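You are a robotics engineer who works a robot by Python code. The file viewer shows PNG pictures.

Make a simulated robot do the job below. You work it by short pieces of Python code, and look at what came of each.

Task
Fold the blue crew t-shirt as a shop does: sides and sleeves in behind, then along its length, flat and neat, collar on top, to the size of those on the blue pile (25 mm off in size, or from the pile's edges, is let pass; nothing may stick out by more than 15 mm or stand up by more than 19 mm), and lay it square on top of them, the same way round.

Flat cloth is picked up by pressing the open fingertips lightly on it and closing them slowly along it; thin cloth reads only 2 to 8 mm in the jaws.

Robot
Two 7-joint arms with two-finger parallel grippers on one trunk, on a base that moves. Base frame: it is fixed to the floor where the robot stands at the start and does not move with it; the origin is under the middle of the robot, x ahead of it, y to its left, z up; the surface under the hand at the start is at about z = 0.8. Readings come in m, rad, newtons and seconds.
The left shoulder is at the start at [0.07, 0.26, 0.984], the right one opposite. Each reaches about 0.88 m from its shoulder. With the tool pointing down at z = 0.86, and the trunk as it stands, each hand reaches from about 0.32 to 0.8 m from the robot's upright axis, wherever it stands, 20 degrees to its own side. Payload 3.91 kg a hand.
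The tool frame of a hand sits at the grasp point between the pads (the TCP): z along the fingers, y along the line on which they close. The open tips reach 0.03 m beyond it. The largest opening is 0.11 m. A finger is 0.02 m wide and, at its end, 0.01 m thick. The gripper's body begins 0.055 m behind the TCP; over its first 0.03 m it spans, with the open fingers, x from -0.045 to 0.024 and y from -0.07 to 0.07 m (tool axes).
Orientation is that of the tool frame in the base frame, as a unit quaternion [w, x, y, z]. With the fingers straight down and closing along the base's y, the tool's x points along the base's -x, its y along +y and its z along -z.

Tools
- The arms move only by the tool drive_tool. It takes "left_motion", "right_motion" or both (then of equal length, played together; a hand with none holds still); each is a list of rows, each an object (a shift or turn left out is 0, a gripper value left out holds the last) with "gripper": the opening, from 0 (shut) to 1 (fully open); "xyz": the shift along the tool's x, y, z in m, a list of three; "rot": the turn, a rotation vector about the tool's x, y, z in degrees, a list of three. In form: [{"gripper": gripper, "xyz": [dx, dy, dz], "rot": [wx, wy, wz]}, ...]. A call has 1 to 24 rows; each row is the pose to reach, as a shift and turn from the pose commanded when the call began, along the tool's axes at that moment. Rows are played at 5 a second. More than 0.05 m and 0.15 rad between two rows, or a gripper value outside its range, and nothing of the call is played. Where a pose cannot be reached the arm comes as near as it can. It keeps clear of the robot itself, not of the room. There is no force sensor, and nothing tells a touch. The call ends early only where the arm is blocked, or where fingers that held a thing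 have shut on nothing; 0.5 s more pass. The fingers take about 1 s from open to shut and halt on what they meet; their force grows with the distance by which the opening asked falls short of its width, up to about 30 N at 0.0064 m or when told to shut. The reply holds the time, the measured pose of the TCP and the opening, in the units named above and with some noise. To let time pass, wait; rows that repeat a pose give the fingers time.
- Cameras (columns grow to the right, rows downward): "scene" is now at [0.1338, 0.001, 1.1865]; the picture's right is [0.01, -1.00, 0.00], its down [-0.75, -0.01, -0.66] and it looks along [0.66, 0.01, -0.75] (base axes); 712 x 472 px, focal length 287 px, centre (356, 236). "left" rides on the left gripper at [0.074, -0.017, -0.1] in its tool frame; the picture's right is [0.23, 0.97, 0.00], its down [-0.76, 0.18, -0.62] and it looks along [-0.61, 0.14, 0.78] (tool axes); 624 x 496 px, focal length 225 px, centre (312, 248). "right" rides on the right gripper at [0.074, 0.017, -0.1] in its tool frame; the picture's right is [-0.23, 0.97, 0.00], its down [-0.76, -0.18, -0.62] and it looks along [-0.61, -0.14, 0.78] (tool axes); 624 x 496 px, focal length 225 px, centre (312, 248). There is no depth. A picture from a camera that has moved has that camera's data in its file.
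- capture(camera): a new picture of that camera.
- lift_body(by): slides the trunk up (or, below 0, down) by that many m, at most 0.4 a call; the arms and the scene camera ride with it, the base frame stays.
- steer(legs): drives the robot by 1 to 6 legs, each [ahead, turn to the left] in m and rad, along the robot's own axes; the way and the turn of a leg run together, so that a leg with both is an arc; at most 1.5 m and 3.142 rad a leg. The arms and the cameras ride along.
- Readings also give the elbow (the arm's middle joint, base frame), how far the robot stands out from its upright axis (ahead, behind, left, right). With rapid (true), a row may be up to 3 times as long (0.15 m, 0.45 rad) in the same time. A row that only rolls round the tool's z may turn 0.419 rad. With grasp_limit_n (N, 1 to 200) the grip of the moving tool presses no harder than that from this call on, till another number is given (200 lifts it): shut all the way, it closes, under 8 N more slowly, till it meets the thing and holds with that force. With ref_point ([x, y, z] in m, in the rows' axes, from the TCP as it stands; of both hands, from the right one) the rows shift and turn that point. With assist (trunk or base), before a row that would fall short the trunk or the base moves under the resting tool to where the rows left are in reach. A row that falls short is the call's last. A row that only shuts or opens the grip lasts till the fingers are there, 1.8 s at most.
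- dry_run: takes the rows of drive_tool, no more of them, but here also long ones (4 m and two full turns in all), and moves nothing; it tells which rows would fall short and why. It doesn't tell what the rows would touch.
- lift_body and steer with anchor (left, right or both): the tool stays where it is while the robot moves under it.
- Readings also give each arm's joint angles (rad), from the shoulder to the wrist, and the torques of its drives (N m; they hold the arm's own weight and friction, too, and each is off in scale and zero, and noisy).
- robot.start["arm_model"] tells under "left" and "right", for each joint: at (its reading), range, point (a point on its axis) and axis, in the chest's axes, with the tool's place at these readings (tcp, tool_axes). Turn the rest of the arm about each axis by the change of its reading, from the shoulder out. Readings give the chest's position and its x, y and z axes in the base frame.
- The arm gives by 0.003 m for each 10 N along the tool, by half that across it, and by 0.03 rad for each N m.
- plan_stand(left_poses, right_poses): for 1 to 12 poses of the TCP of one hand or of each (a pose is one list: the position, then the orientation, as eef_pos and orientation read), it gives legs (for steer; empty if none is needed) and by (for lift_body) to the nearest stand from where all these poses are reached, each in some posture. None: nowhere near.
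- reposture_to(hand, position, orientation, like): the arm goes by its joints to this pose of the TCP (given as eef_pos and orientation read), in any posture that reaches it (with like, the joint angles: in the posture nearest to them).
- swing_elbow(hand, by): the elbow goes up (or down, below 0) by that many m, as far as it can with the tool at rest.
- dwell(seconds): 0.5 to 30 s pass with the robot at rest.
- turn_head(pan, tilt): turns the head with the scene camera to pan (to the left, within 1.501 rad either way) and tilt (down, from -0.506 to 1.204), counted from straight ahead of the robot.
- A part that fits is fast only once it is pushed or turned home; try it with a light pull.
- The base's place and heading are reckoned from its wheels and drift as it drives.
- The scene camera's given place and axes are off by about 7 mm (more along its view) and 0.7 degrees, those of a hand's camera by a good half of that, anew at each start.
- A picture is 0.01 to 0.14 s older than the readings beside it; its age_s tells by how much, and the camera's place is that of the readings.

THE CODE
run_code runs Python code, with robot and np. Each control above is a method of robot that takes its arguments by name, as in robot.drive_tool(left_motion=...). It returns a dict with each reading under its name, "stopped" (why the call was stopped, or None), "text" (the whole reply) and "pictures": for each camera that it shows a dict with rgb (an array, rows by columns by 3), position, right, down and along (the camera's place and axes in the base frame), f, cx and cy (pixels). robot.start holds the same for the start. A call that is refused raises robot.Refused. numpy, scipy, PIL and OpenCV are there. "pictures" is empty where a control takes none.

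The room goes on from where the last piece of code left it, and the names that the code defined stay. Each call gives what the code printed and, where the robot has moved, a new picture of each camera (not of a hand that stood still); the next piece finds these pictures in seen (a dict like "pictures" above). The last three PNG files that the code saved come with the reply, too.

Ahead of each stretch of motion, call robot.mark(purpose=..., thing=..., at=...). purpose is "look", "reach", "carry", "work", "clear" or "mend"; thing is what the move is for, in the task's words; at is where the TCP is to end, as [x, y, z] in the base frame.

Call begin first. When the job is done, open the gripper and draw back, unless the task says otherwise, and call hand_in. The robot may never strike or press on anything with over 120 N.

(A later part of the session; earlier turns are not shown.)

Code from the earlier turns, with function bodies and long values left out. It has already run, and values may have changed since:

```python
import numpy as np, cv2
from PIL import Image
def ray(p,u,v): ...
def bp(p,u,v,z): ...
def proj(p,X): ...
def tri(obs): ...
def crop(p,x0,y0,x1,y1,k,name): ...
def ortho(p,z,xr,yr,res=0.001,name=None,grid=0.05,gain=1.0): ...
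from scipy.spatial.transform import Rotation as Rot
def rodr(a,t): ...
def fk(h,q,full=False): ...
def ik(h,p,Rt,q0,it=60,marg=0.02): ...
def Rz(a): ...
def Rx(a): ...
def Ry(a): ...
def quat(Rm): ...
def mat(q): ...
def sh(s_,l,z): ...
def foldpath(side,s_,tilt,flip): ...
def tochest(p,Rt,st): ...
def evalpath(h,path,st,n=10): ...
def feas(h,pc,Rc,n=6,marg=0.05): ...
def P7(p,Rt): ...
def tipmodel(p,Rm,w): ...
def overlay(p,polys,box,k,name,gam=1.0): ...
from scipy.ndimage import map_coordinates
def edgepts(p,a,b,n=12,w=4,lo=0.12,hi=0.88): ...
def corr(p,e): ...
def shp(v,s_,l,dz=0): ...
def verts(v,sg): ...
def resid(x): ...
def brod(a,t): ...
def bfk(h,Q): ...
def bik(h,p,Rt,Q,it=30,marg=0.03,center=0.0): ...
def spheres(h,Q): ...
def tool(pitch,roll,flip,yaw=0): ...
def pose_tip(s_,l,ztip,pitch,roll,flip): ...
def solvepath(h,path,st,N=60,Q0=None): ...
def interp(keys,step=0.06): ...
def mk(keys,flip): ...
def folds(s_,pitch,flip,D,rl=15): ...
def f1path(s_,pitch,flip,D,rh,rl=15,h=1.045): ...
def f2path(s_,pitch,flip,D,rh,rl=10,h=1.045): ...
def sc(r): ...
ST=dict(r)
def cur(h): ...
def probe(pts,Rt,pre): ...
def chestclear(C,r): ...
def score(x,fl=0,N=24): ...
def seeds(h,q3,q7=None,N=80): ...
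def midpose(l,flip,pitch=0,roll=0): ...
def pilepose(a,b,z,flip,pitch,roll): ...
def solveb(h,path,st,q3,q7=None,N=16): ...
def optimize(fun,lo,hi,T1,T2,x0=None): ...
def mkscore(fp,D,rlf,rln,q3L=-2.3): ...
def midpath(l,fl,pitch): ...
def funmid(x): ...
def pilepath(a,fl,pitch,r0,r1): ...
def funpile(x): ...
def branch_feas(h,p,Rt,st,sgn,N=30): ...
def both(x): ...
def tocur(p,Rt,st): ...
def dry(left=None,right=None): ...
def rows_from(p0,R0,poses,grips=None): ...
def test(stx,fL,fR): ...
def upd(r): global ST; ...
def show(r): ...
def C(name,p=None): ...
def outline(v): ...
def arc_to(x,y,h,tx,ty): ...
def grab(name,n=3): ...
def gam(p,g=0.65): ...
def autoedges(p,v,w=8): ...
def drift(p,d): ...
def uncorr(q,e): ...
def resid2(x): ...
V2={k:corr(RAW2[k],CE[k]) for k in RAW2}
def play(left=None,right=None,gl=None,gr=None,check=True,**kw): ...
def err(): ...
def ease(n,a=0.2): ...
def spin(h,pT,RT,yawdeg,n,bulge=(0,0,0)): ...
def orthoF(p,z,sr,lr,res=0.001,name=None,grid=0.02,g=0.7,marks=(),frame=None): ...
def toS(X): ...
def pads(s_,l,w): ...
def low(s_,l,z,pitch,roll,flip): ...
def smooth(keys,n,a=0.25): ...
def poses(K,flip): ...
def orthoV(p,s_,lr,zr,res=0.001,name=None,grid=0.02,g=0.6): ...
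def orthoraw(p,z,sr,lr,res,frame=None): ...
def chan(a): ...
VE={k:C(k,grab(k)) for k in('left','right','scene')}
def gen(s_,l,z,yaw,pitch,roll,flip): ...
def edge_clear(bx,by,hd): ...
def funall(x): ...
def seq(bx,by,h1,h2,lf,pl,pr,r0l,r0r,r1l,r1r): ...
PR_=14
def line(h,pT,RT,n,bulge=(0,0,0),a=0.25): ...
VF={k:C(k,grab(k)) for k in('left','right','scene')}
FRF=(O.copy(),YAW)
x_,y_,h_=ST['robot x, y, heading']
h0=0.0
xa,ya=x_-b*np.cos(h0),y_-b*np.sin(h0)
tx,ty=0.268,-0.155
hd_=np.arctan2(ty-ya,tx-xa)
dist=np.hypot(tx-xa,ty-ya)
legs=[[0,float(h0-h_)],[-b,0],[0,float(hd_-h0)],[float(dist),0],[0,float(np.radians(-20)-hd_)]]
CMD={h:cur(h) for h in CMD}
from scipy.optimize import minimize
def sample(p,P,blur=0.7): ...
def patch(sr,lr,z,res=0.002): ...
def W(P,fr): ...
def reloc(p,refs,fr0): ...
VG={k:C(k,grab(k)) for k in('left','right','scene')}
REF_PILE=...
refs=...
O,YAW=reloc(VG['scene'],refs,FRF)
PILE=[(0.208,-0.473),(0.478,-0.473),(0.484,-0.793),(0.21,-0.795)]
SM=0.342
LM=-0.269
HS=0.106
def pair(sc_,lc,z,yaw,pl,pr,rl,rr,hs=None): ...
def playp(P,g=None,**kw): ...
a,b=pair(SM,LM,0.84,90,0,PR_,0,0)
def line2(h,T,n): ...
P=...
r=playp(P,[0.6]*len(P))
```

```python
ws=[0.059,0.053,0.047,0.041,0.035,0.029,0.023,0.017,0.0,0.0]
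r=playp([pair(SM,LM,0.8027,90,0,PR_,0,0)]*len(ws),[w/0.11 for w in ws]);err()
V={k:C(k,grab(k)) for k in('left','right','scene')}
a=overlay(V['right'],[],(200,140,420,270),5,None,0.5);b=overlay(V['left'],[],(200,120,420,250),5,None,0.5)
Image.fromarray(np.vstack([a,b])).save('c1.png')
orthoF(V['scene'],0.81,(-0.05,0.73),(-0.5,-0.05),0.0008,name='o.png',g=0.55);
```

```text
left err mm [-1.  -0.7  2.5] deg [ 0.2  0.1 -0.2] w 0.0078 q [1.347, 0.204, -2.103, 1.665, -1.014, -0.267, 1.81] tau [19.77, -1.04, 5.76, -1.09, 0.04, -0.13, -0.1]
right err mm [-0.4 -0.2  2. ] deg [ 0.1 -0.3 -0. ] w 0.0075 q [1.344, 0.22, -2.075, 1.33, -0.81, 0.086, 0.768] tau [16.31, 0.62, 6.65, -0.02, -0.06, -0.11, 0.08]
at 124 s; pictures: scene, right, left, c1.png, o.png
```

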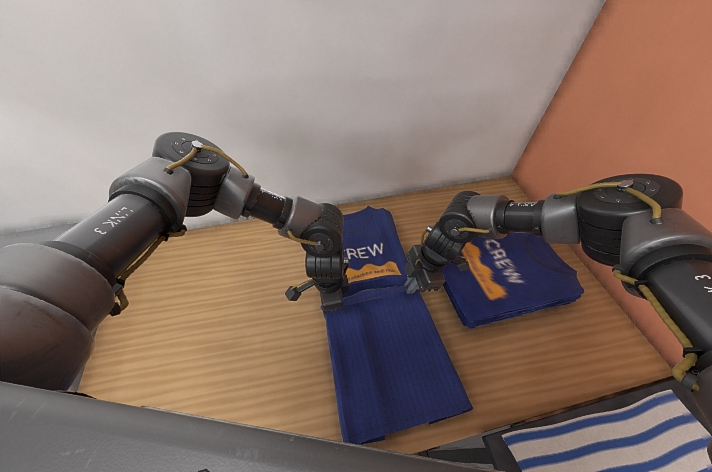

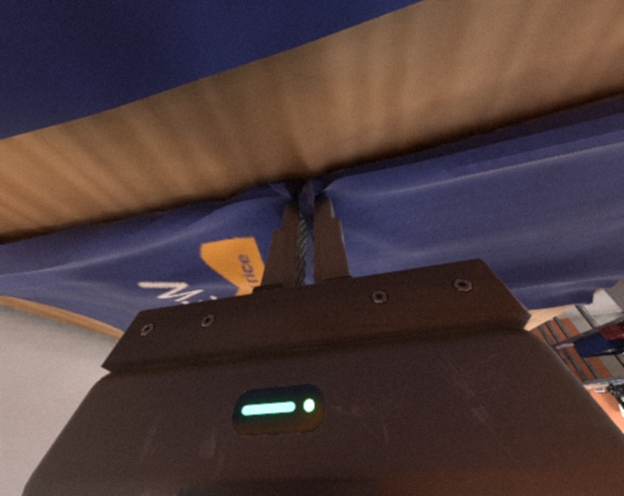

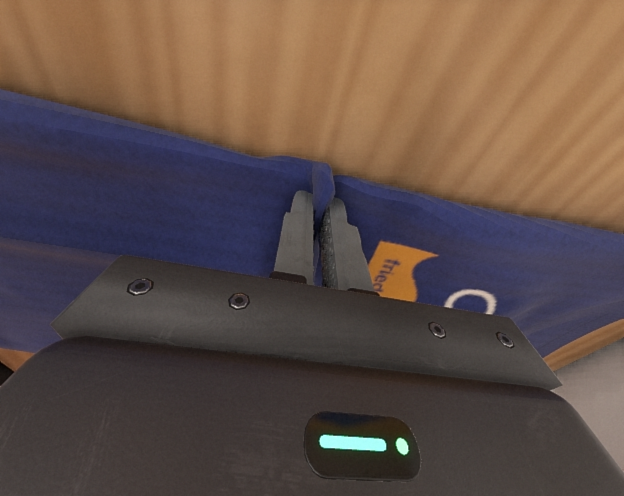

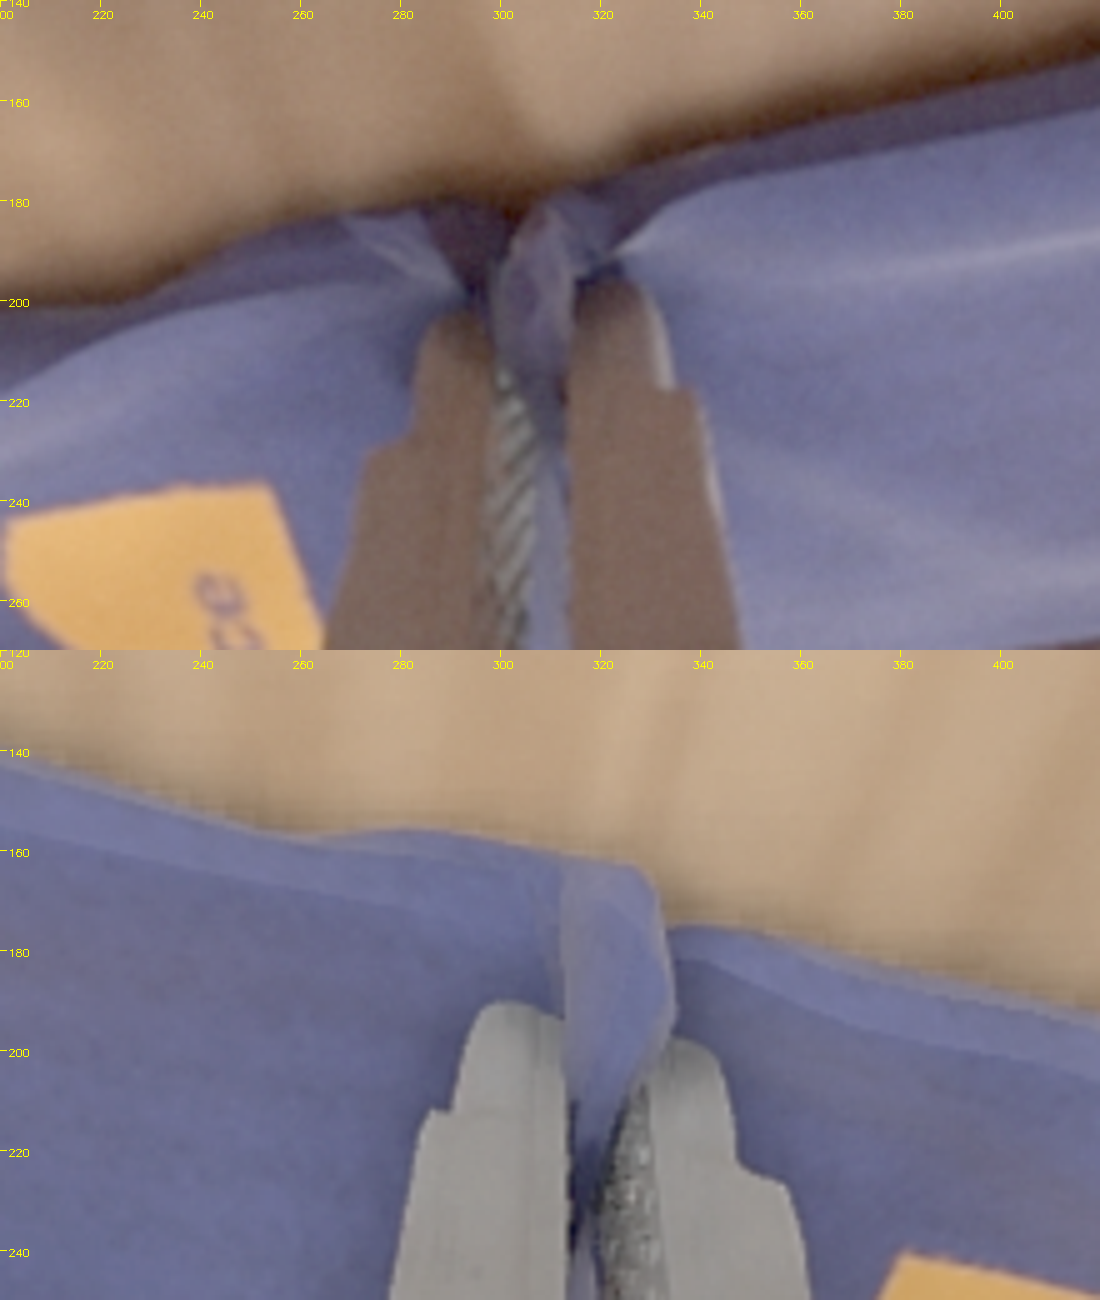

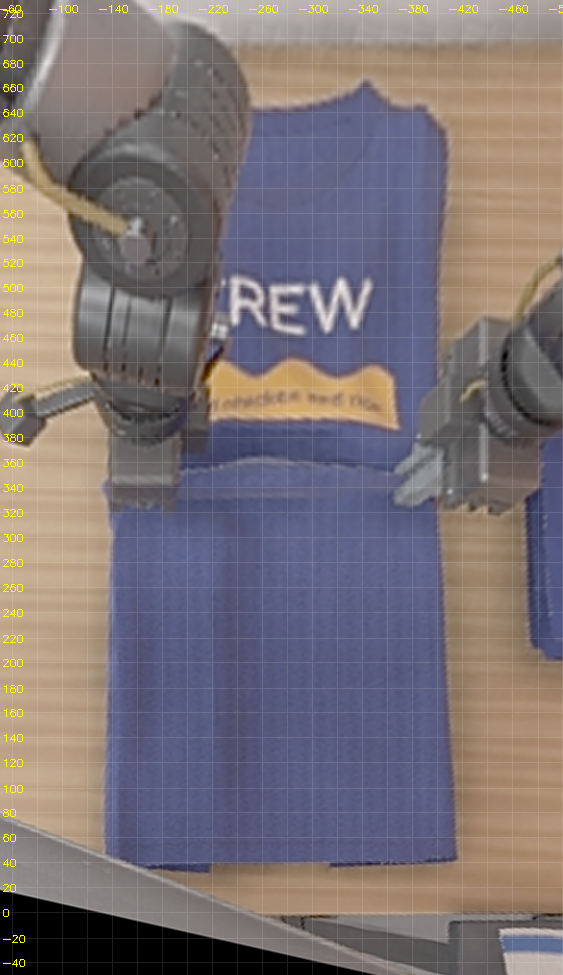

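```python
robot.mark(purpose="work",thing="blue crew t-shirt, fold along its length",at=[float(v) for v in pair(0.54,LM,1.21,90,0,PR_,-30,-30)[0][0]])
keys=[(SM,LM,0.8027,0),(SM+0.006,LM,0.825,0.03),(SM+0.05,LM,0.88,0.2),(0.48,LM,0.975,0.5),(0.54,LM,1.06,0.75),(0.55,LM,1.13,0.9),(0.55,LM,1.205,1)]
K=smooth(keys,24,0.2)
P=[pair(s_,l,z,90,0,PR_,-30*t,-30*t,HS+0.0015*min(1,5*t)) for s_,l,z,t in K]
print(np.round(np.linalg.norm(np.diff(K[:,:3],axis=0),axis=1).max(),3))
r=playp(P);err();HS=HS+0.0015
```

```text
0.024
left err mm [-0.4 -0.3 -0.2] deg [ 0.   0.2 -0.1] w 0.0075 q [2.185, 0.272, -2.08, 1.733, -1.262, 0.019, 1.759] tau [20.32, -1.38, 5.83, -6.19, -0.48, -0.56, -0.17]
right err mm [ 0.1 -0.4 -0.4] deg [-0.2 -0.  -0. ] w 0.007 q [1.934, 0.171, -1.841, 1.206, -0.93, 0.251, 0.754] tau [19.55, 0.91, 10.15, -3.04, 0.9, -0.18, -0.02]
at 129 s; pictures: scene, right, left
```

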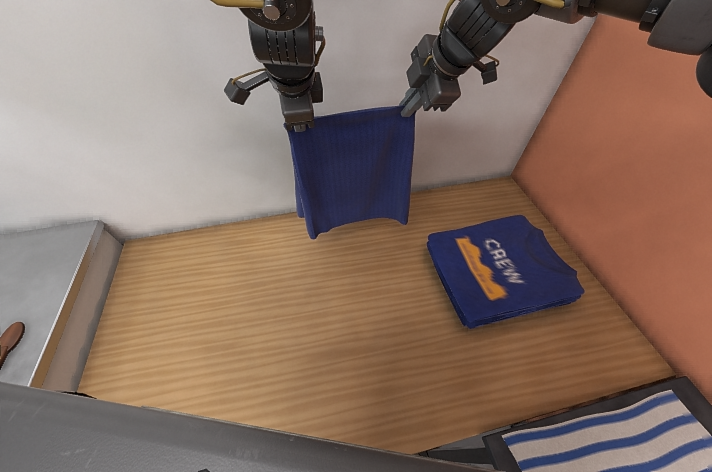

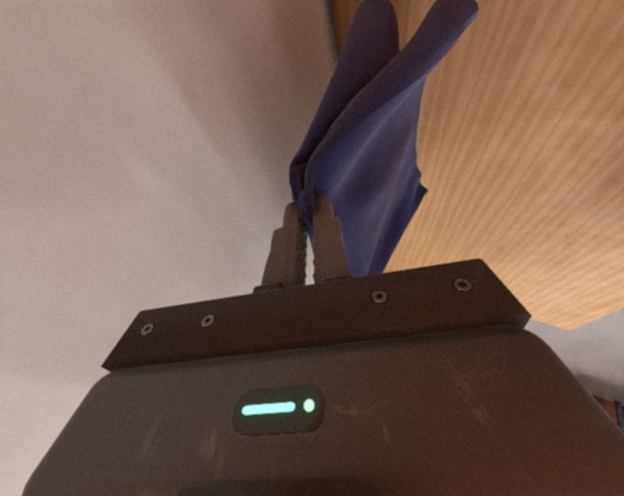

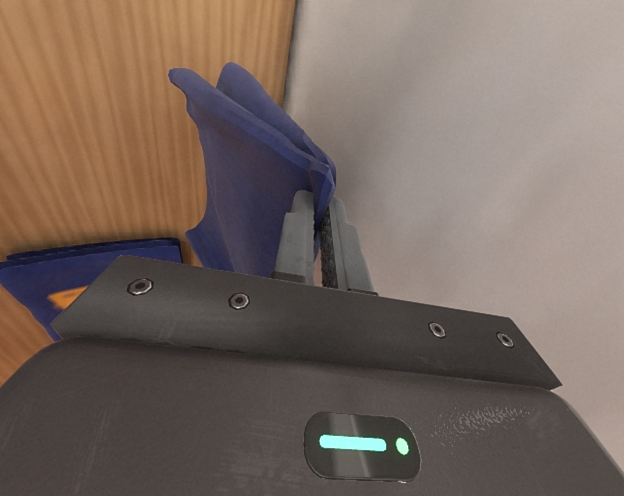

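```python
VH={k:C(k,grab(k)) for k in('left','right','scene')}
Image.fromarray(overlay(VH['scene'],[],(270,90,440,255),7,None,0.5)).save('c1.png')
a=overlay(VH['left'],[],(150,45,360,290),4,None,0.5);b=overlay(VH['right'],[],(280,0,490,245),4,None,0.5)
Image.fromarray(np.hstack([a,b])).save('c2.png')
for n,obs in dict(hemL=[(VH['scene'],313,239),(VH['left'],174,70),(VH['right'],427,190)],hemR=[(VH['scene'],406,224),(VH['right'],474,4),(VH['left'],187,231)],shL=[(VH['scene'],300,217),(VH['left'],230,63)]).items():
    X,e=tri(obs);print(n,toS(X),e)
```

```text
hemL [ 0.502 -0.144  0.893] [array([-0.2,  0.5]), array([-2.7,  0.9]), array([-2.5,  0.3])]
hemR [ 0.495 -0.406  0.893] [array([-0.7,  0.9]), array([-2.4,  0.9]), array([-0.2,  1.6])]
shL [ 0.57  -0.119  0.917] [array([-0.2,  0.1]), array([0.1, 0.6])]
at 131 s; pictures: c1.png, c2.png
```

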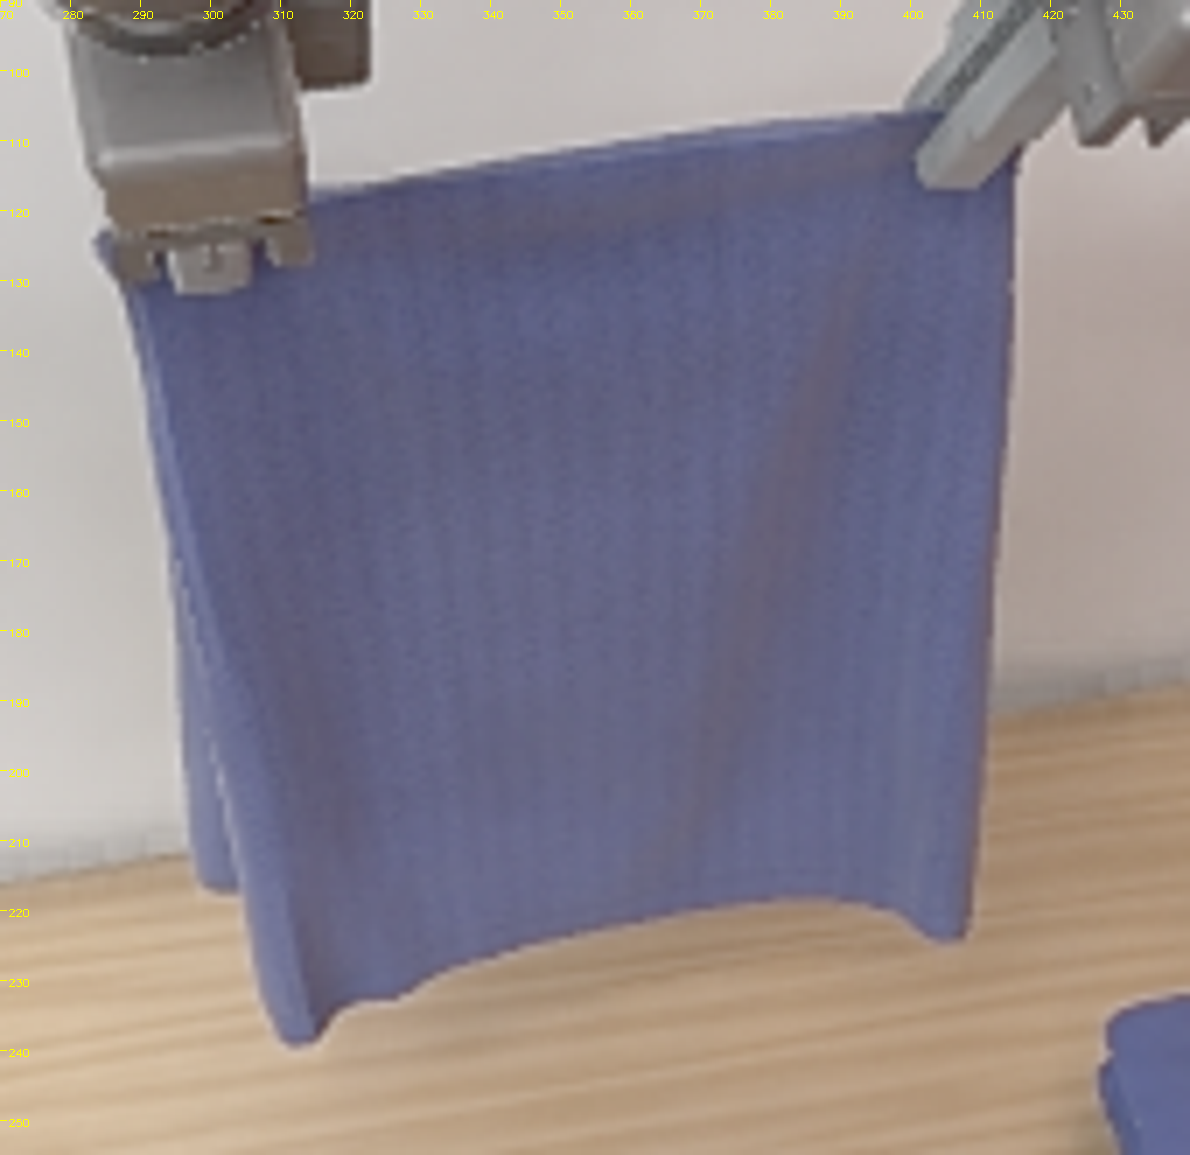

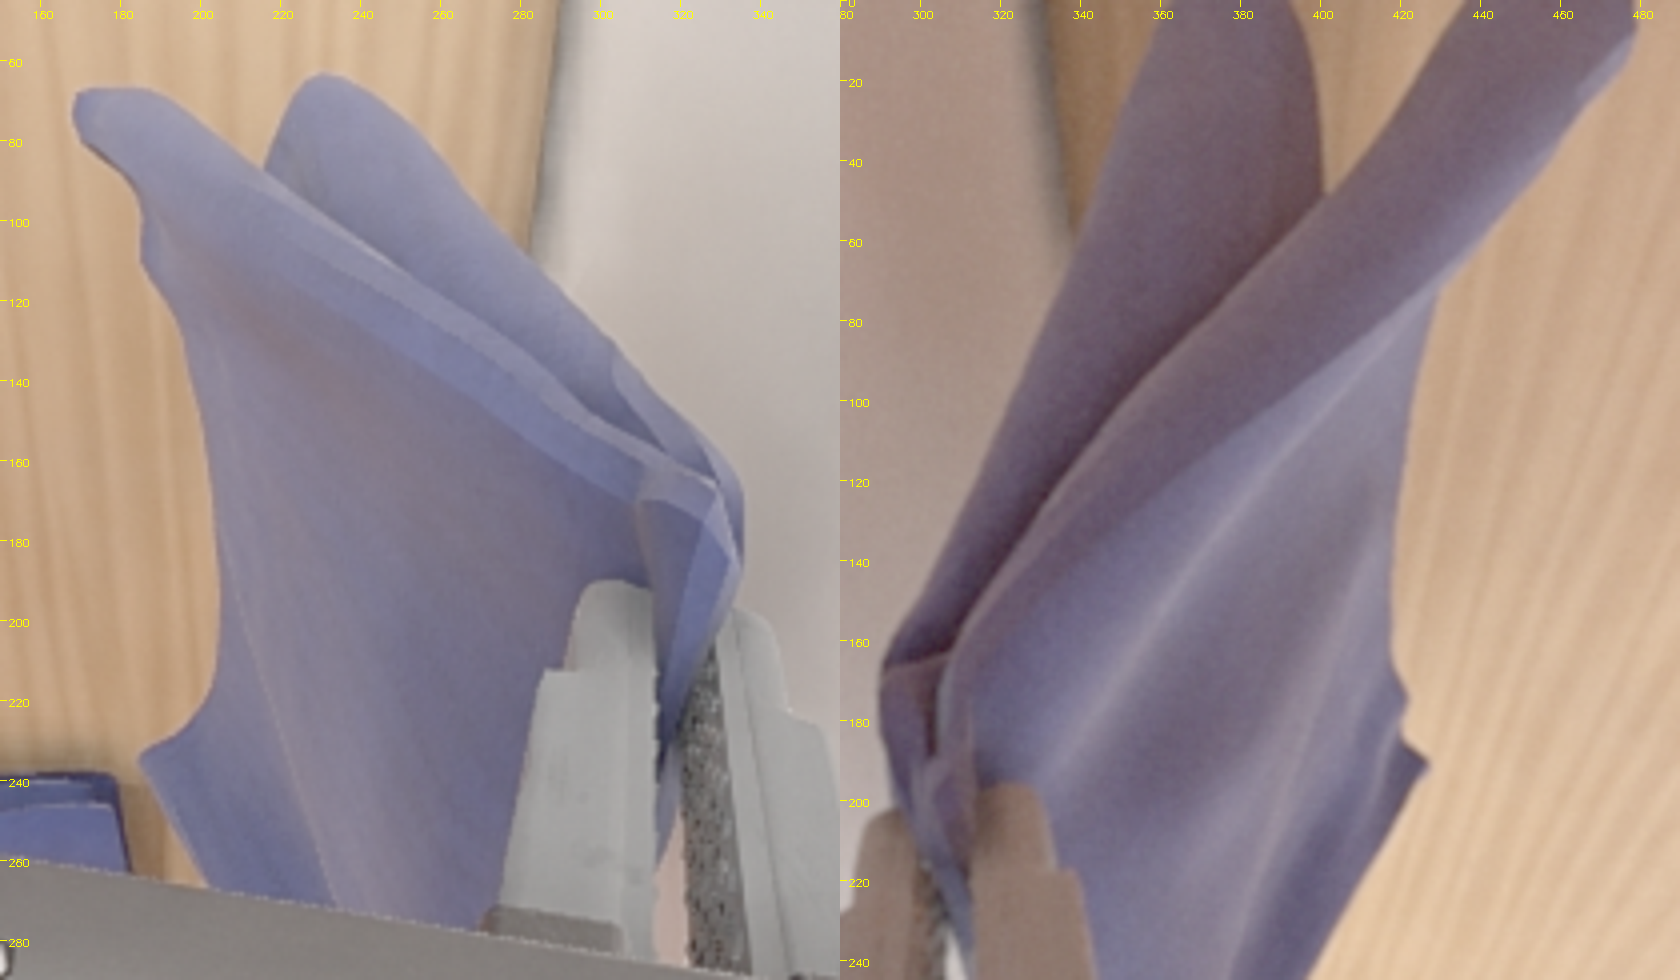

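```python
bx,by=ST['chest position'][:2];PS=0.345
def seq2(h2,l0,pl0,pr0,r0,r1l,r1r,lf=0.34):
    s2=(bx,by,h2,lf);out=[]
    a=[CMD['left'],CMD['right']];b=[tocur(*p,s2) for p in pair(PS,l0,1.21,0,pl0,pr0,r0,r0)]
    for k in(0.33,0.66,1):
        out.append([(a[i][0]*(1-k)+b[i][0]*k,a[i][1]@Rot.from_rotvec(k*Rot.from_matrix(a[i][1].T@b[i][1]).as_rotvec()).as_matrix()) for i in(0,1)])
    for l,z,k in((l0,1.15,0),(-0.76,1.15,0.2),(-0.68,1.11,0.4),(-0.6,1.04,0.6),(-0.54,0.96,0.8),(-0.5,0.88,1)):
        out.append([tocur(*p,s2) for p in pair(PS,l,z,0,pl0*(1-k),pr0+(PR_-pr0)*k,r0+(r1l-r0)*k,r0+(r1r-r0)*k)])
    out.append([tocur(*p,s2) for p in pair(PS,-0.47,0.92,0,0,PR_,r1l,r1r+10)])
    return dry([o[0] for o in out],[o[1] for o in out])
for args in [(-59,-0.84,8,20,-65,-35,-28),(-59,-0.85,10,22,-70,-35,-28),(-59,-0.86,14,24,-70,-35,-28),(-56,-0.85,12,20,-70,-35,-32),(-61,-0.85,8,22,-70,-35,-25),(-59,-0.83,0,14,-65,-35,-28)]:
    print(args,seq2(*args)[:420])
```

```text
(-59, -0.84, 8, 20, -65, -35, -28) every row is in reach
(-59, -0.85, 10, 22, -70, -35, -28) every row is in reach
(-59, -0.86, 14, 24, -70, -35, -28) every row is in reach
(-56, -0.85, 12, 20, -70, -35, -32) every row is in reach
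(-61, -0.85, 8, 22, -70, -35, -25) every row is in reach
(-59, -0.83, 0, 14, -65, -35, -28) every row is in reach
at 131 s; pictures: scene
```

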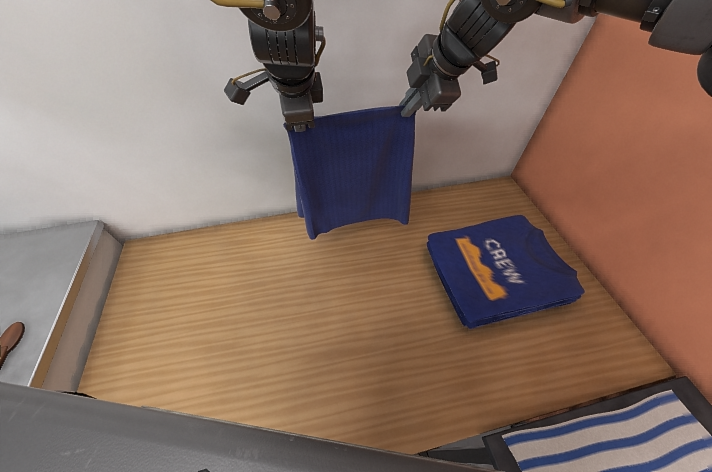

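```python
FRH=(O.copy(),YAW)
robot.mark(purpose="carry",thing="folded blue crew t-shirt, onto the blue pile",at=[float(v) for v in pair(PS,-0.498,0.88,0,0,PR_,-35,-28)[0][0]])
r=upd(robot.steer(legs=[[0,float(np.radians(-57.5)-ST['robot x, y, heading'][2])]]));print(r['stopped'],r['robot x, y, heading'],r['chest position'])
CMD={h:cur(h) for h in CMD};err();print([toS(CMD[h][0]) for h in CMD])
```

```text
None [0.2771, -0.1566, -1.013] [0.2731, -0.1557, 1.3253]
left err mm [0. 0. 0.] deg [0. 0. 0.] w 0.0075 q [2.185, 0.272, -2.079, 1.735, -1.264, 0.017, 1.761] tau [21.33, -0.02, 5.65, -5.52, -0.5, -0.58, -0.07]
right err mm [0. 0. 0.] deg [0. 0. 0.] w 0.007 q [1.934, 0.171, -1.84, 1.208, -0.934, 0.246, 0.761] tau [19.98, 1.72, 10.37, -2.89, 0.95, -0.2, 0.04]
[array([ 0.349, -0.567,  1.231]), array([ 0.204, -0.736,  1.232])]
at 134 s; pictures: scene, right, left
```

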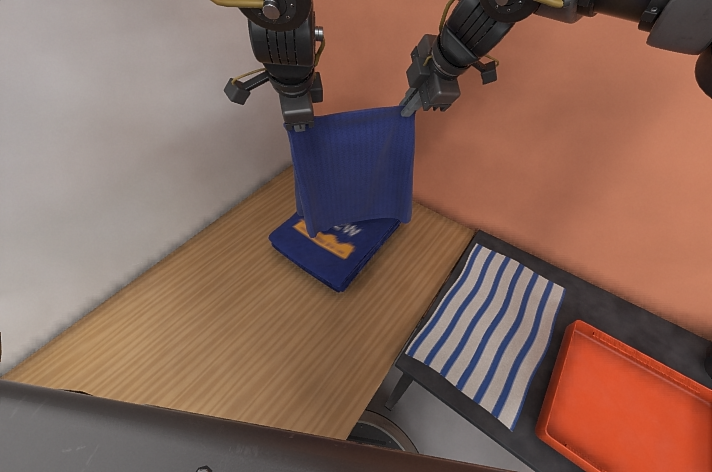

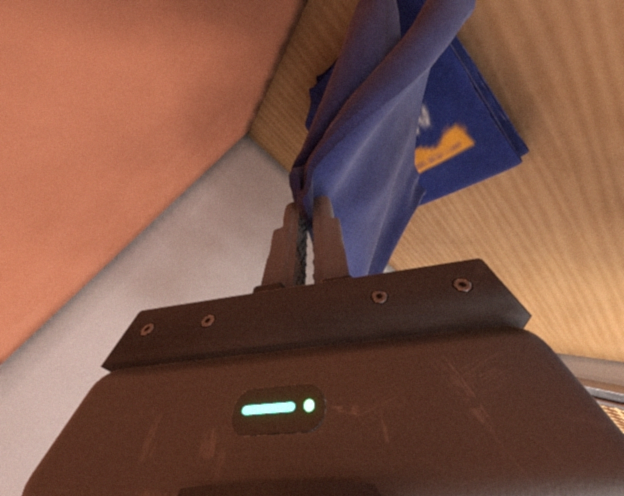

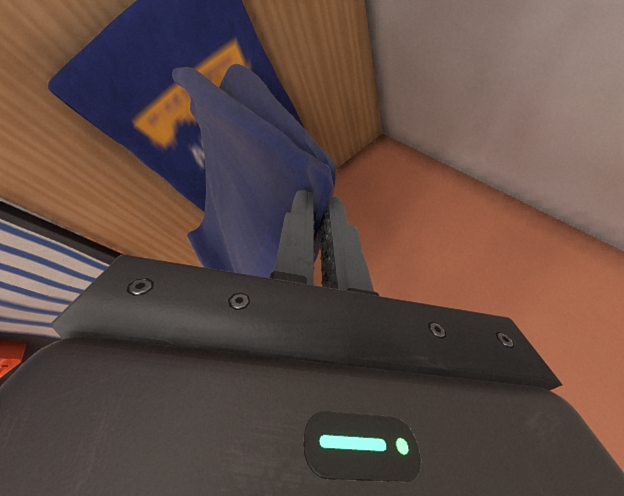

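```python
VI={k:C(k,grab(k)) for k in('left','right','scene')}
refs=[(patch((0.19,0.34),(-0.58,-0.5),0.853),VH['scene'],FRH),(patch((0.22,0.46),(-0.5,-0.44),0.835),VH['scene'],FRH),(patch((-0.02,0.15),(-0.85,-0.5),0.80),VH['scene'],FRH),(patch((0.6,0.74),(-0.75,-0.5),0.80),VH['scene'],FRH),(patch((0.1,0.5),(-0.4,-0.1),0.80,0.004),VH['scene'],FRH)]
O,YAW=reloc(VI['scene'],refs,FRH);print(O,YAW,FRH)
a=orthoF(VI['scene'],0.853,(0.16,0.52),(-0.75,-0.42),0.0006,g=0.55,marks=[PILE]);b=orthoF(VI['left'],0.853,(0.16,0.52),(-0.75,-0.42),0.0006,g=0.55,marks=[PILE])
c=orthoF(VH['scene'],0.853,(0.16,0.52),(-0.75,-0.42),0.0006,g=0.55,marks=[PILE],frame=FRH);d=orthoF(VI['right'],0.853,(0.16,0.52),(-0.75,-0.42),0.0006,g=0.55,marks=[PILE])
Image.fromarray(np.vstack([np.hstack([a,b]),np.hstack([c,d])])).save('o.png')
```

```text
[0.993 0.968 0.906 0.661 0.246]
[ 0.345 -0.054  0.   ] 5.978620978092981 (array([ 0.37 , -0.035,  0.   ]), np.float64(3.8017965274370082))
at 136 s; pictures: o.png
```

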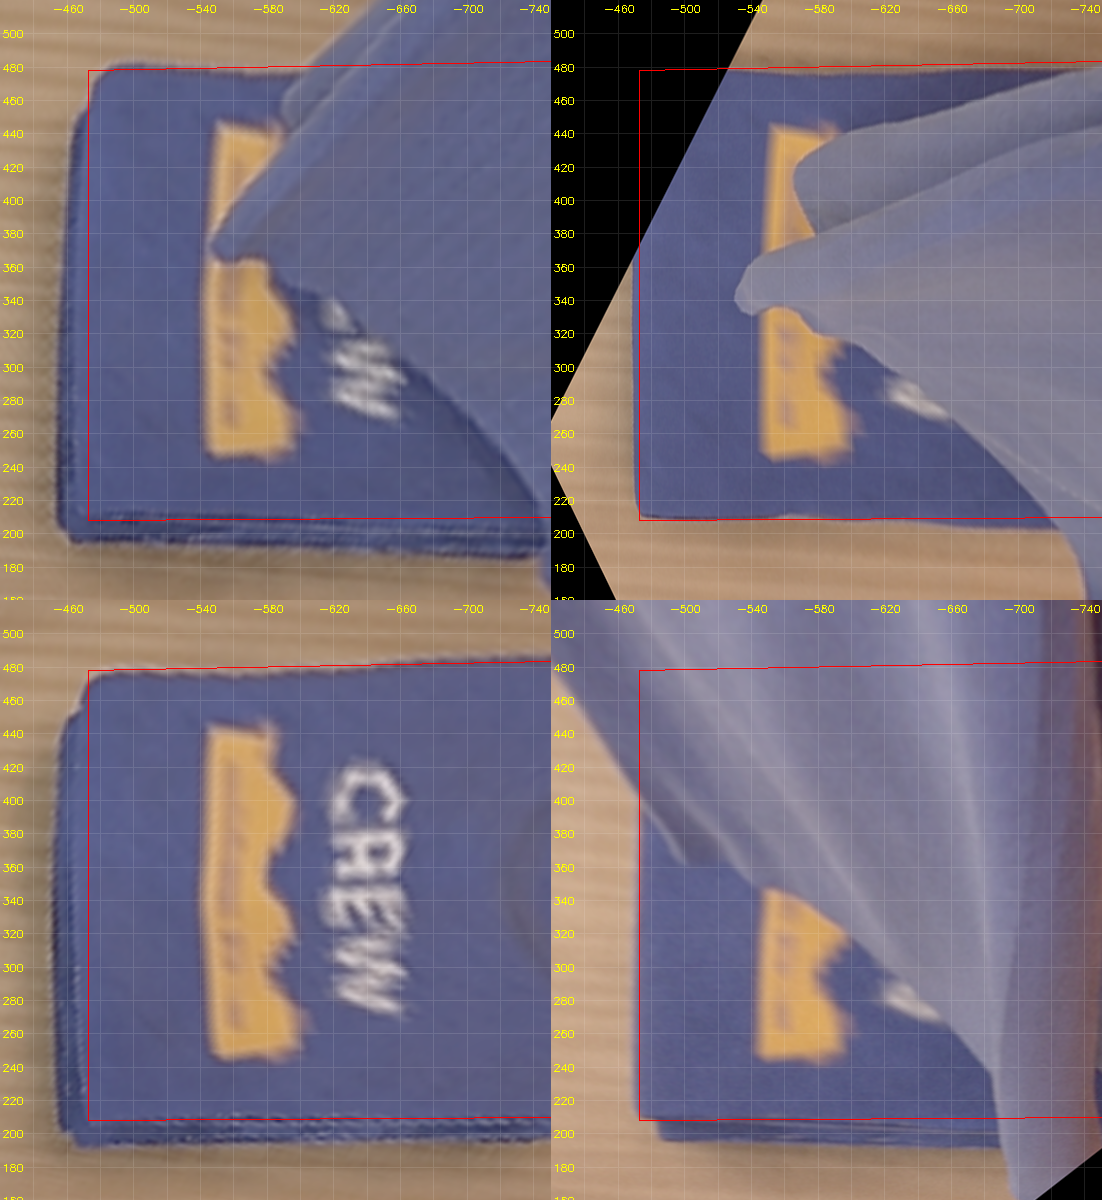

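```python
def reloc2(items,fr0,c):
    T_=[(p,P,sample(pr,W(P,frr))) for p,P,pr,frr in items]
    def frame(d):return Rz(d[2]*0.1)@(fr0[0]-c)+c+[d[0]*1e-3,d[1]*1e-3,0],fr0[1]+d[2]*0.1
    def cost(d,show=False):
        fr=frame(d);cc=[np.corrcoef(sample(p,W(P,fr)),t)[0,1] for p,P,t in T_]
        if show:print(np.round(cc,3))
        return -np.sum(cc)+0.0005*(d[0]**2+d[1]**2)
    best=min((minimize(cost,[0,0,a],method='Nelder-Mead',options=dict(initial_simplex=np.array([[0,0,a],[3,0,a],[0,3,a],[0,0,a+3]],float))) for a in(-15,-8,0,8,15)),key=lambda r:r.fun);cost(best.x,True);print(best.x)
    return frame(best.x)
items=[(VI['scene'],*refs[i]) for i in(0,1,2,3)]+[(VI['scene'],patch((0.18,0.24),(-0.74,-0.48),0.835),VH['scene'],FRH),(VI['scene'],patch((0.66,0.75),(-0.5,0.1),0.80),VH['scene'],FRH),(VI['left'],patch((0.22,0.30),(-0.62,-0.52),0.853),V2['scene'],FRF),(VI['right'],patch((0.22,0.31),(-0.62,-0.52),0.853),V2['scene'],FRF)]
O,YAW=reloc2(items,FRH,np.array([0.273,-0.156,0]));print(O,YAW)
a=orthoF(VI['scene'],0.853,(0.16,0.52),(-0.75,-0.42),0.0006,g=0.55,marks=[PILE]);b=orthoF(VI['left'],0.853,(0.16,0.52),(-0.75,-0.42),0.0006,g=0.55,marks=[PILE])
Image.fromarray(np.hstack([a,b])).save('o.png')
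orthoF(VI['scene'],0.80,(-0.05,0.75),(-0.95,0.1),0.0012,name='o2.png',g=0.55,grid=0.05,marks=[[(-0.008,0.1),(-0.008,-0.908),(0.707,-0.908),(0.707,0.1)]]);
```

```text
[0.998 0.988 0.976 0.514 0.988 0.49  0.983 0.983]
[-3.561 -4.624  0.035]
[ 0.366 -0.04   0.   ] 3.8052821218883395
at 136 s; pictures: o.png, o2.png
```

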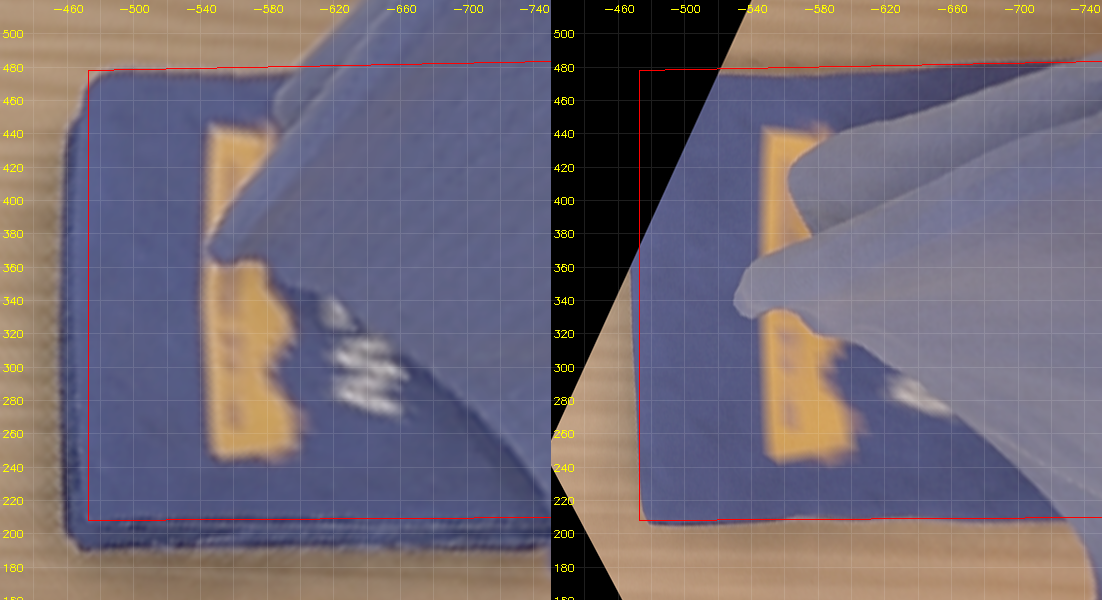

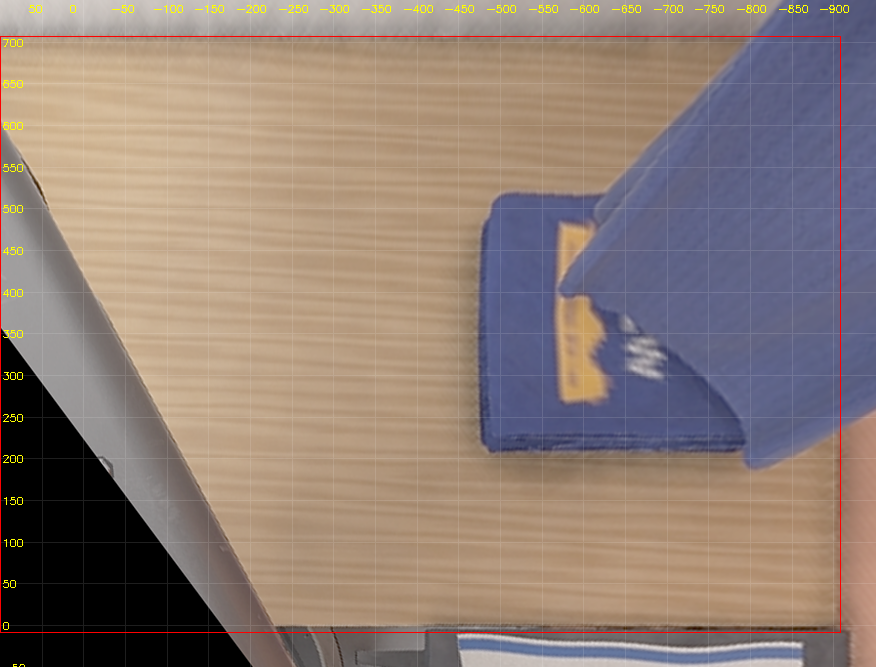

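```python
tl=toS(CMD['left'][0]+0.03*CMD['left'][1][:,2]);tr=toS(CMD['right'][0]+0.03*CMD['right'][1][:,2])
mid=(tl+tr)/2;yw=np.degrees(np.arctan2((tl-tr)[1],(tl-tr)[0]));print(mid,yw,np.linalg.norm((tl-tr)[:2])/2,HS)
A=np.array([mid[0],mid[1],tl[2],yw,0,PR_,-30,-30]);PYAW=0.6
B=np.array([PS,-0.835,1.205,PYAW,5,18,-65,-65])
P=[pair(*(A+(B-A)*k+np.array([0,0,0.012,0,0,0,0,0])*np.sin(np.pi*k))) for k in ease(22,0.35)]
r=playp(P);err();PAIR=B.copy()
VJ={k:C(k,grab(k)) for k in('left','right','scene')}
Image.fromarray(overlay(VJ['scene'],[W(np.c_[PILE,[0.853]*4],(O,YAW))],(260,70,460,300),5,None,0.5)).save('c1.png')
```

```text
[ 0.294 -0.654  1.206] 49.482680564950144 0.10782753002013028 0.1075
left err mm [0.7 1.4 1.4] deg [-0.  -0.1  0.2] w 0.0075 q [1.759, 0.276, -2.11, 0.904, -0.222, -0.031, 0.466] tau [27.5, -0.72, 6.53, -5.38, 1.77, -0.57, -0.16]
right err mm [0.5 1.2 0.6] deg [ 0.2  0.2 -0.1] w 0.007 q [1.812, -0.024, -1.915, 1.164, -1.033, -0.759, 1.396] tau [20.42, 2.73, 8.66, -2.35, 0.34, -0.87, 0.08]
at 142 s; pictures: scene, right, left, c1.png
```

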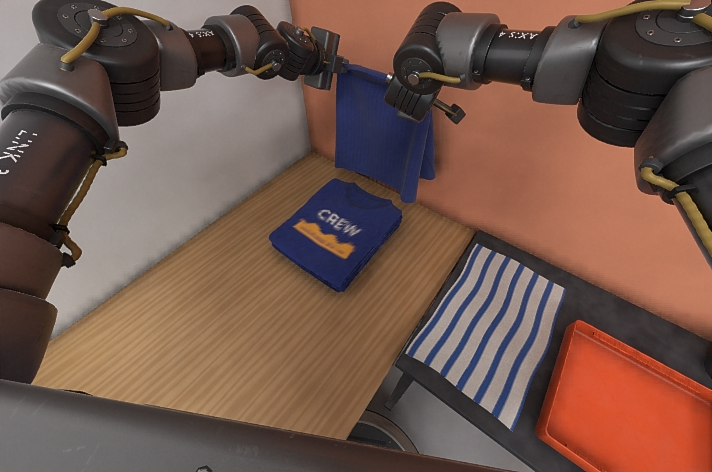

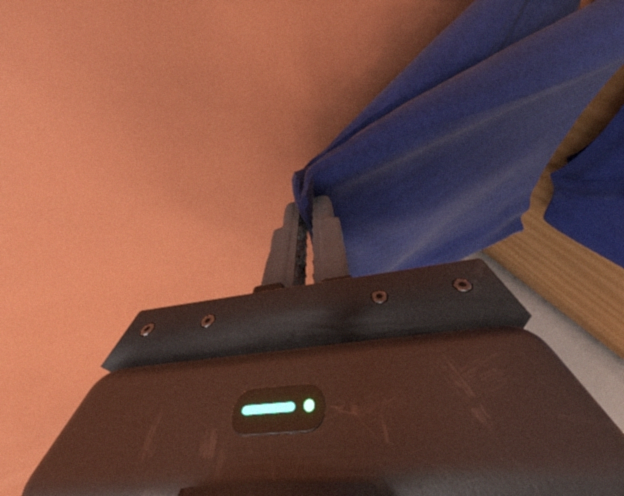

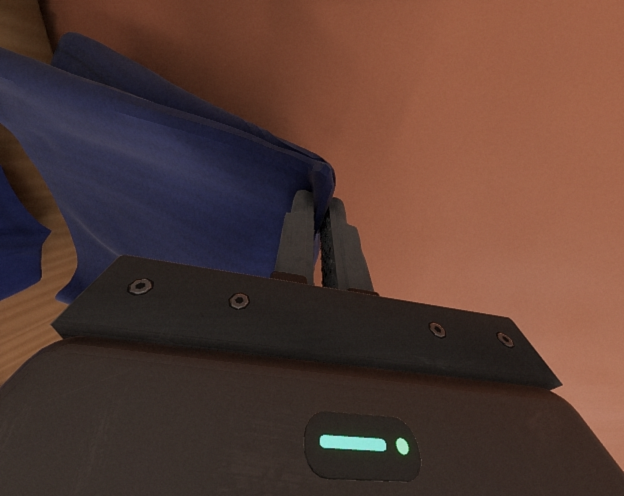

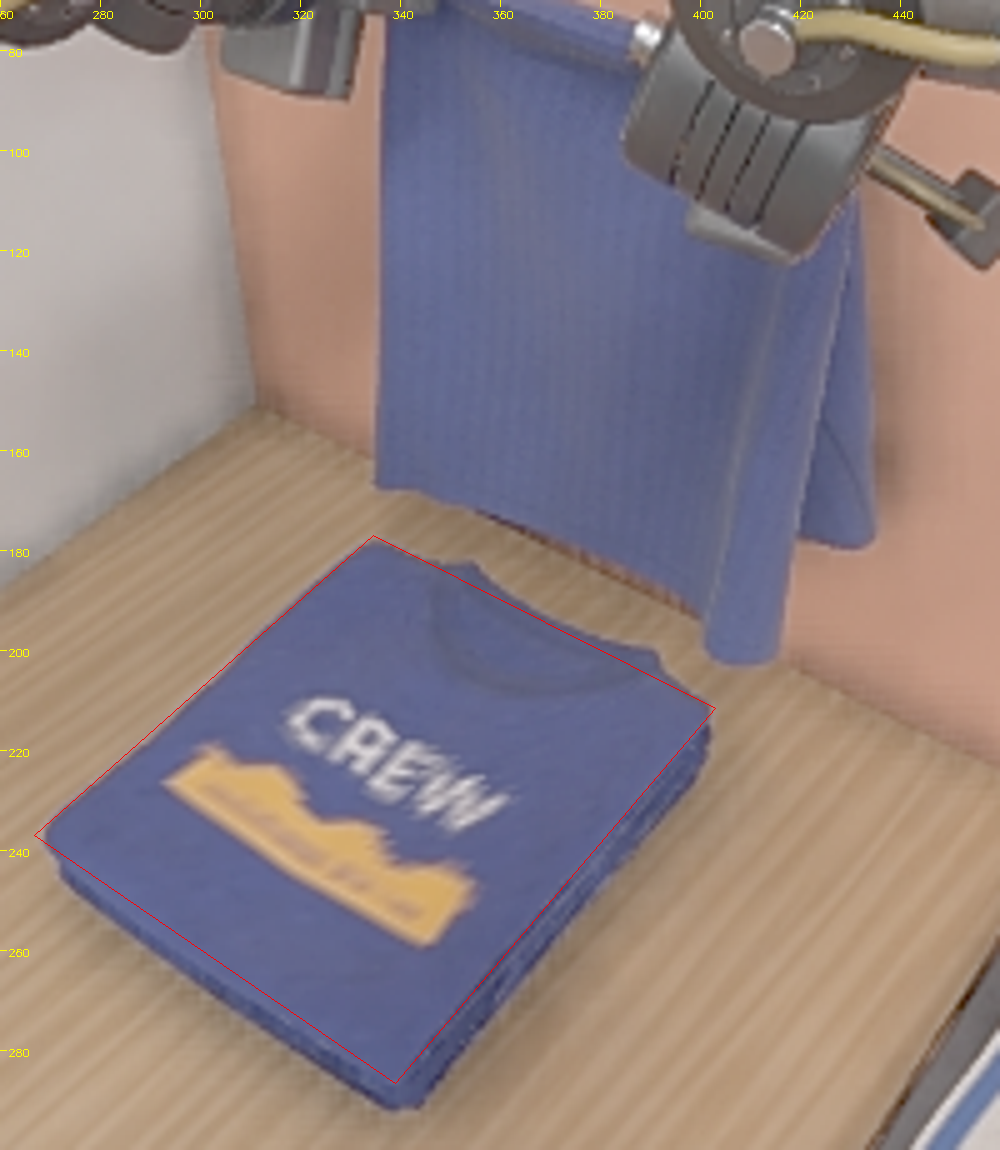

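```python
VJ={k:C(k,grab(k)) for k in('left','right','scene')}
for n,obs in dict(far=[(VJ['scene'],335,167.5),(VJ['right'],523,228)],near=[(VJ['scene'],402,201),(VJ['left'],56,298)],shfar=[(VJ['left'],66,34),(VJ['scene'],345,150)]).items():
    X,e=tri(obs);print(n,toS(X),e)
def onz(p,u,v,z):return toS(bp(p,u,v,z))[:2]
for z in (0.895,0.905):
    print(z,'scene',[onz(VJ['scene'],u,v,z) for u,v in((335,167.5),(345,168),(360,173),(380,183),(400,194),(402,201),(415,202),(434,178))])
    print('  left',[onz(VJ['left'],u,v,z) for u,v in((2,125),(40,172),(70,230),(77,265),(56,298),(66,34))])
    print('  right',[onz(VJ['right'],u,v,z) for u,v in((523,228),(535,185),(560,145),(590,108),(622,62))])
a=overlay(VJ['left'],[],(0,20,360,330),2,None,0.5);b=overlay(VJ['right'],[],(264,0,624,310),2,None,0.5)
Image.fromarray(np.hstack([a,b])).save('c2.png')
```

```text
far [ 0.478 -0.794  0.894] [array([0.3, 0.6]), array([-1.5,  0.9])]
near [ 0.215 -0.788  0.905] [array([ 0.6, -0.5]), array([-2.7, -0.1])]
shfar [ 0.502 -0.876  0.908] [array([1.3, 0.9]), array([-0.2,  0.1])]
0.895 scene [array([ 0.481, -0.795]), array([ 0.452, -0.813]), array([ 0.397, -0.822]), array([ 0.317, -0.821]), array([ 0.24 , -0.816]), array([ 0.22 , -0.794]), array([ 0.186, -0.814]), array([ 0.19 , -0.945])]
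  left [array([ 0.419, -0.813]), array([ 0.372, -0.825]), array([ 0.296, -0.831]), array([ 0.242, -0.825]), array([ 0.204, -0.793]), array([ 0.502, -0.881])]
  right [array([ 0.475, -0.793]), array([ 0.402, -0.818]), array([ 0.343, -0.824]), array([ 0.301, -0.823]), array([ 0.262, -0.825])]
0.905 scene [array([ 0.472, -0.786]), array([ 0.444, -0.803]), array([ 0.39 , -0.813]), array([ 0.312, -0.812]), array([ 0.236, -0.807]), array([ 0.216, -0.785]), array([ 0.183, -0.804]), array([ 0.186, -0.933])]
  left [array([ 0.421, -0.81 ]), array([ 0.376, -0.822]), array([ 0.302, -0.828]), array([ 0.25 , -0.822]), array([ 0.213, -0.79 ]), array([ 0.502, -0.876])]
  right [array([ 0.465, -0.791]), array([ 0.394, -0.815]), array([ 0.337, -0.821]), array([ 0.296, -0.82 ]), array([ 0.258, -0.823])]
at 142 s; pictures: c2.png
```

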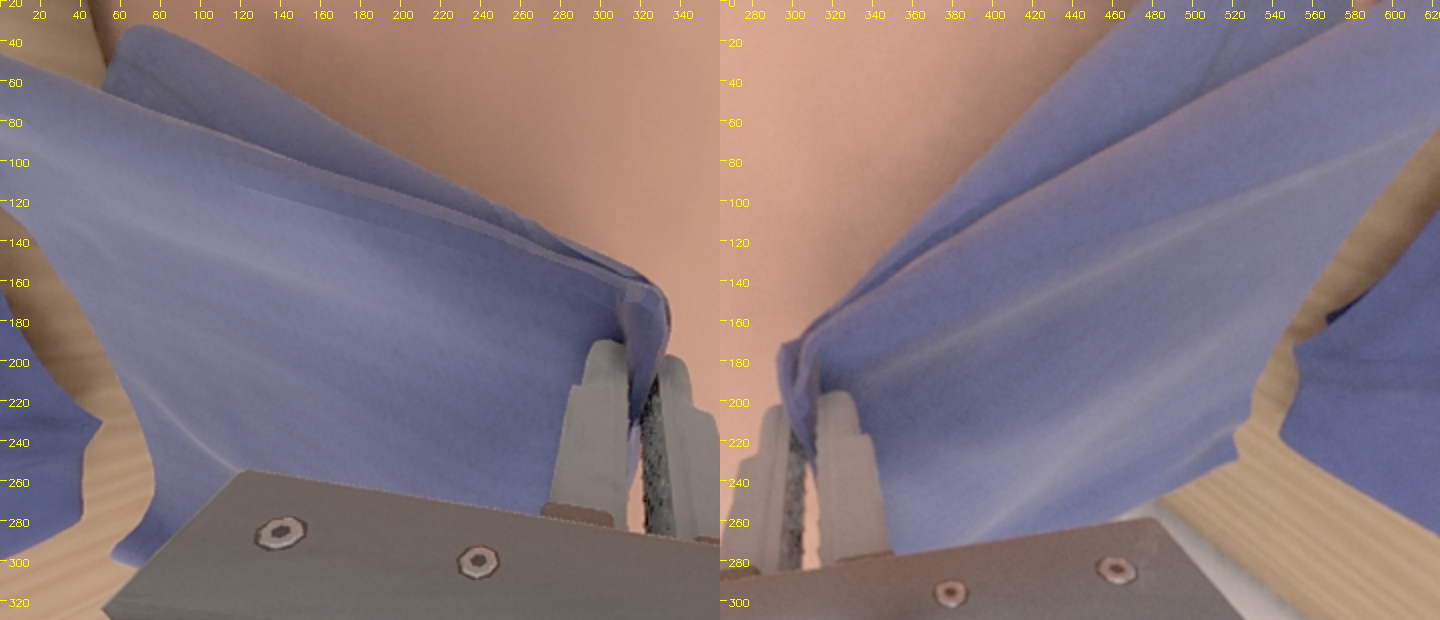

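```python
def lay(l,z,k):return (PS,l,z,PYAW,5*(1-min(1,2*k)),18+(PR_-18)*min(1,2*k),-65+30*k,-65+37*k)
keys=[lay(-0.835,1.205,0),lay(-0.838,1.178,0),lay(-0.828,1.158,0.01),lay(-0.795,1.152,0.04),lay(-0.724,1.138,0.15),lay(-0.661,1.097,0.32),lay(-0.63,1.06,0.43)]
K=smooth(keys,22,0.2)
r=playp([pair(*k) for k in K]);err();PAIR=K[-1].copy()
VK={k:C(k,grab(k)) for k in('left','right','scene')}
Image.fromarray(overlay(VK['scene'],[W(np.c_[PILE,[0.853]*4],(O,YAW))],(240,100,460,310),5,None,0.5)).save('c1.png')
```

```text
left err mm [0.2 0.3 0.5] deg [-0.2 -0.2  0.1] w 0.0072 q [1.717, 0.747, -2.143, 1.653, -0.243, -0.29, 0.314] tau [21.38, -1.28, 8.47, -2.78, 1.76, -0.51, -0.13]
right err mm [0.8 1.1 0.6] deg [-0.1 -0.1  0.1] w 0.0067 q [1.772, -0.335, -2.063, 1.443, -1.382, -0.565, 2.224] tau [16.02, 2.96, 7.74, -1.95, -0.72, -0.59, 0.07]
at 148 s; pictures: scene, right, left, c1.png
```

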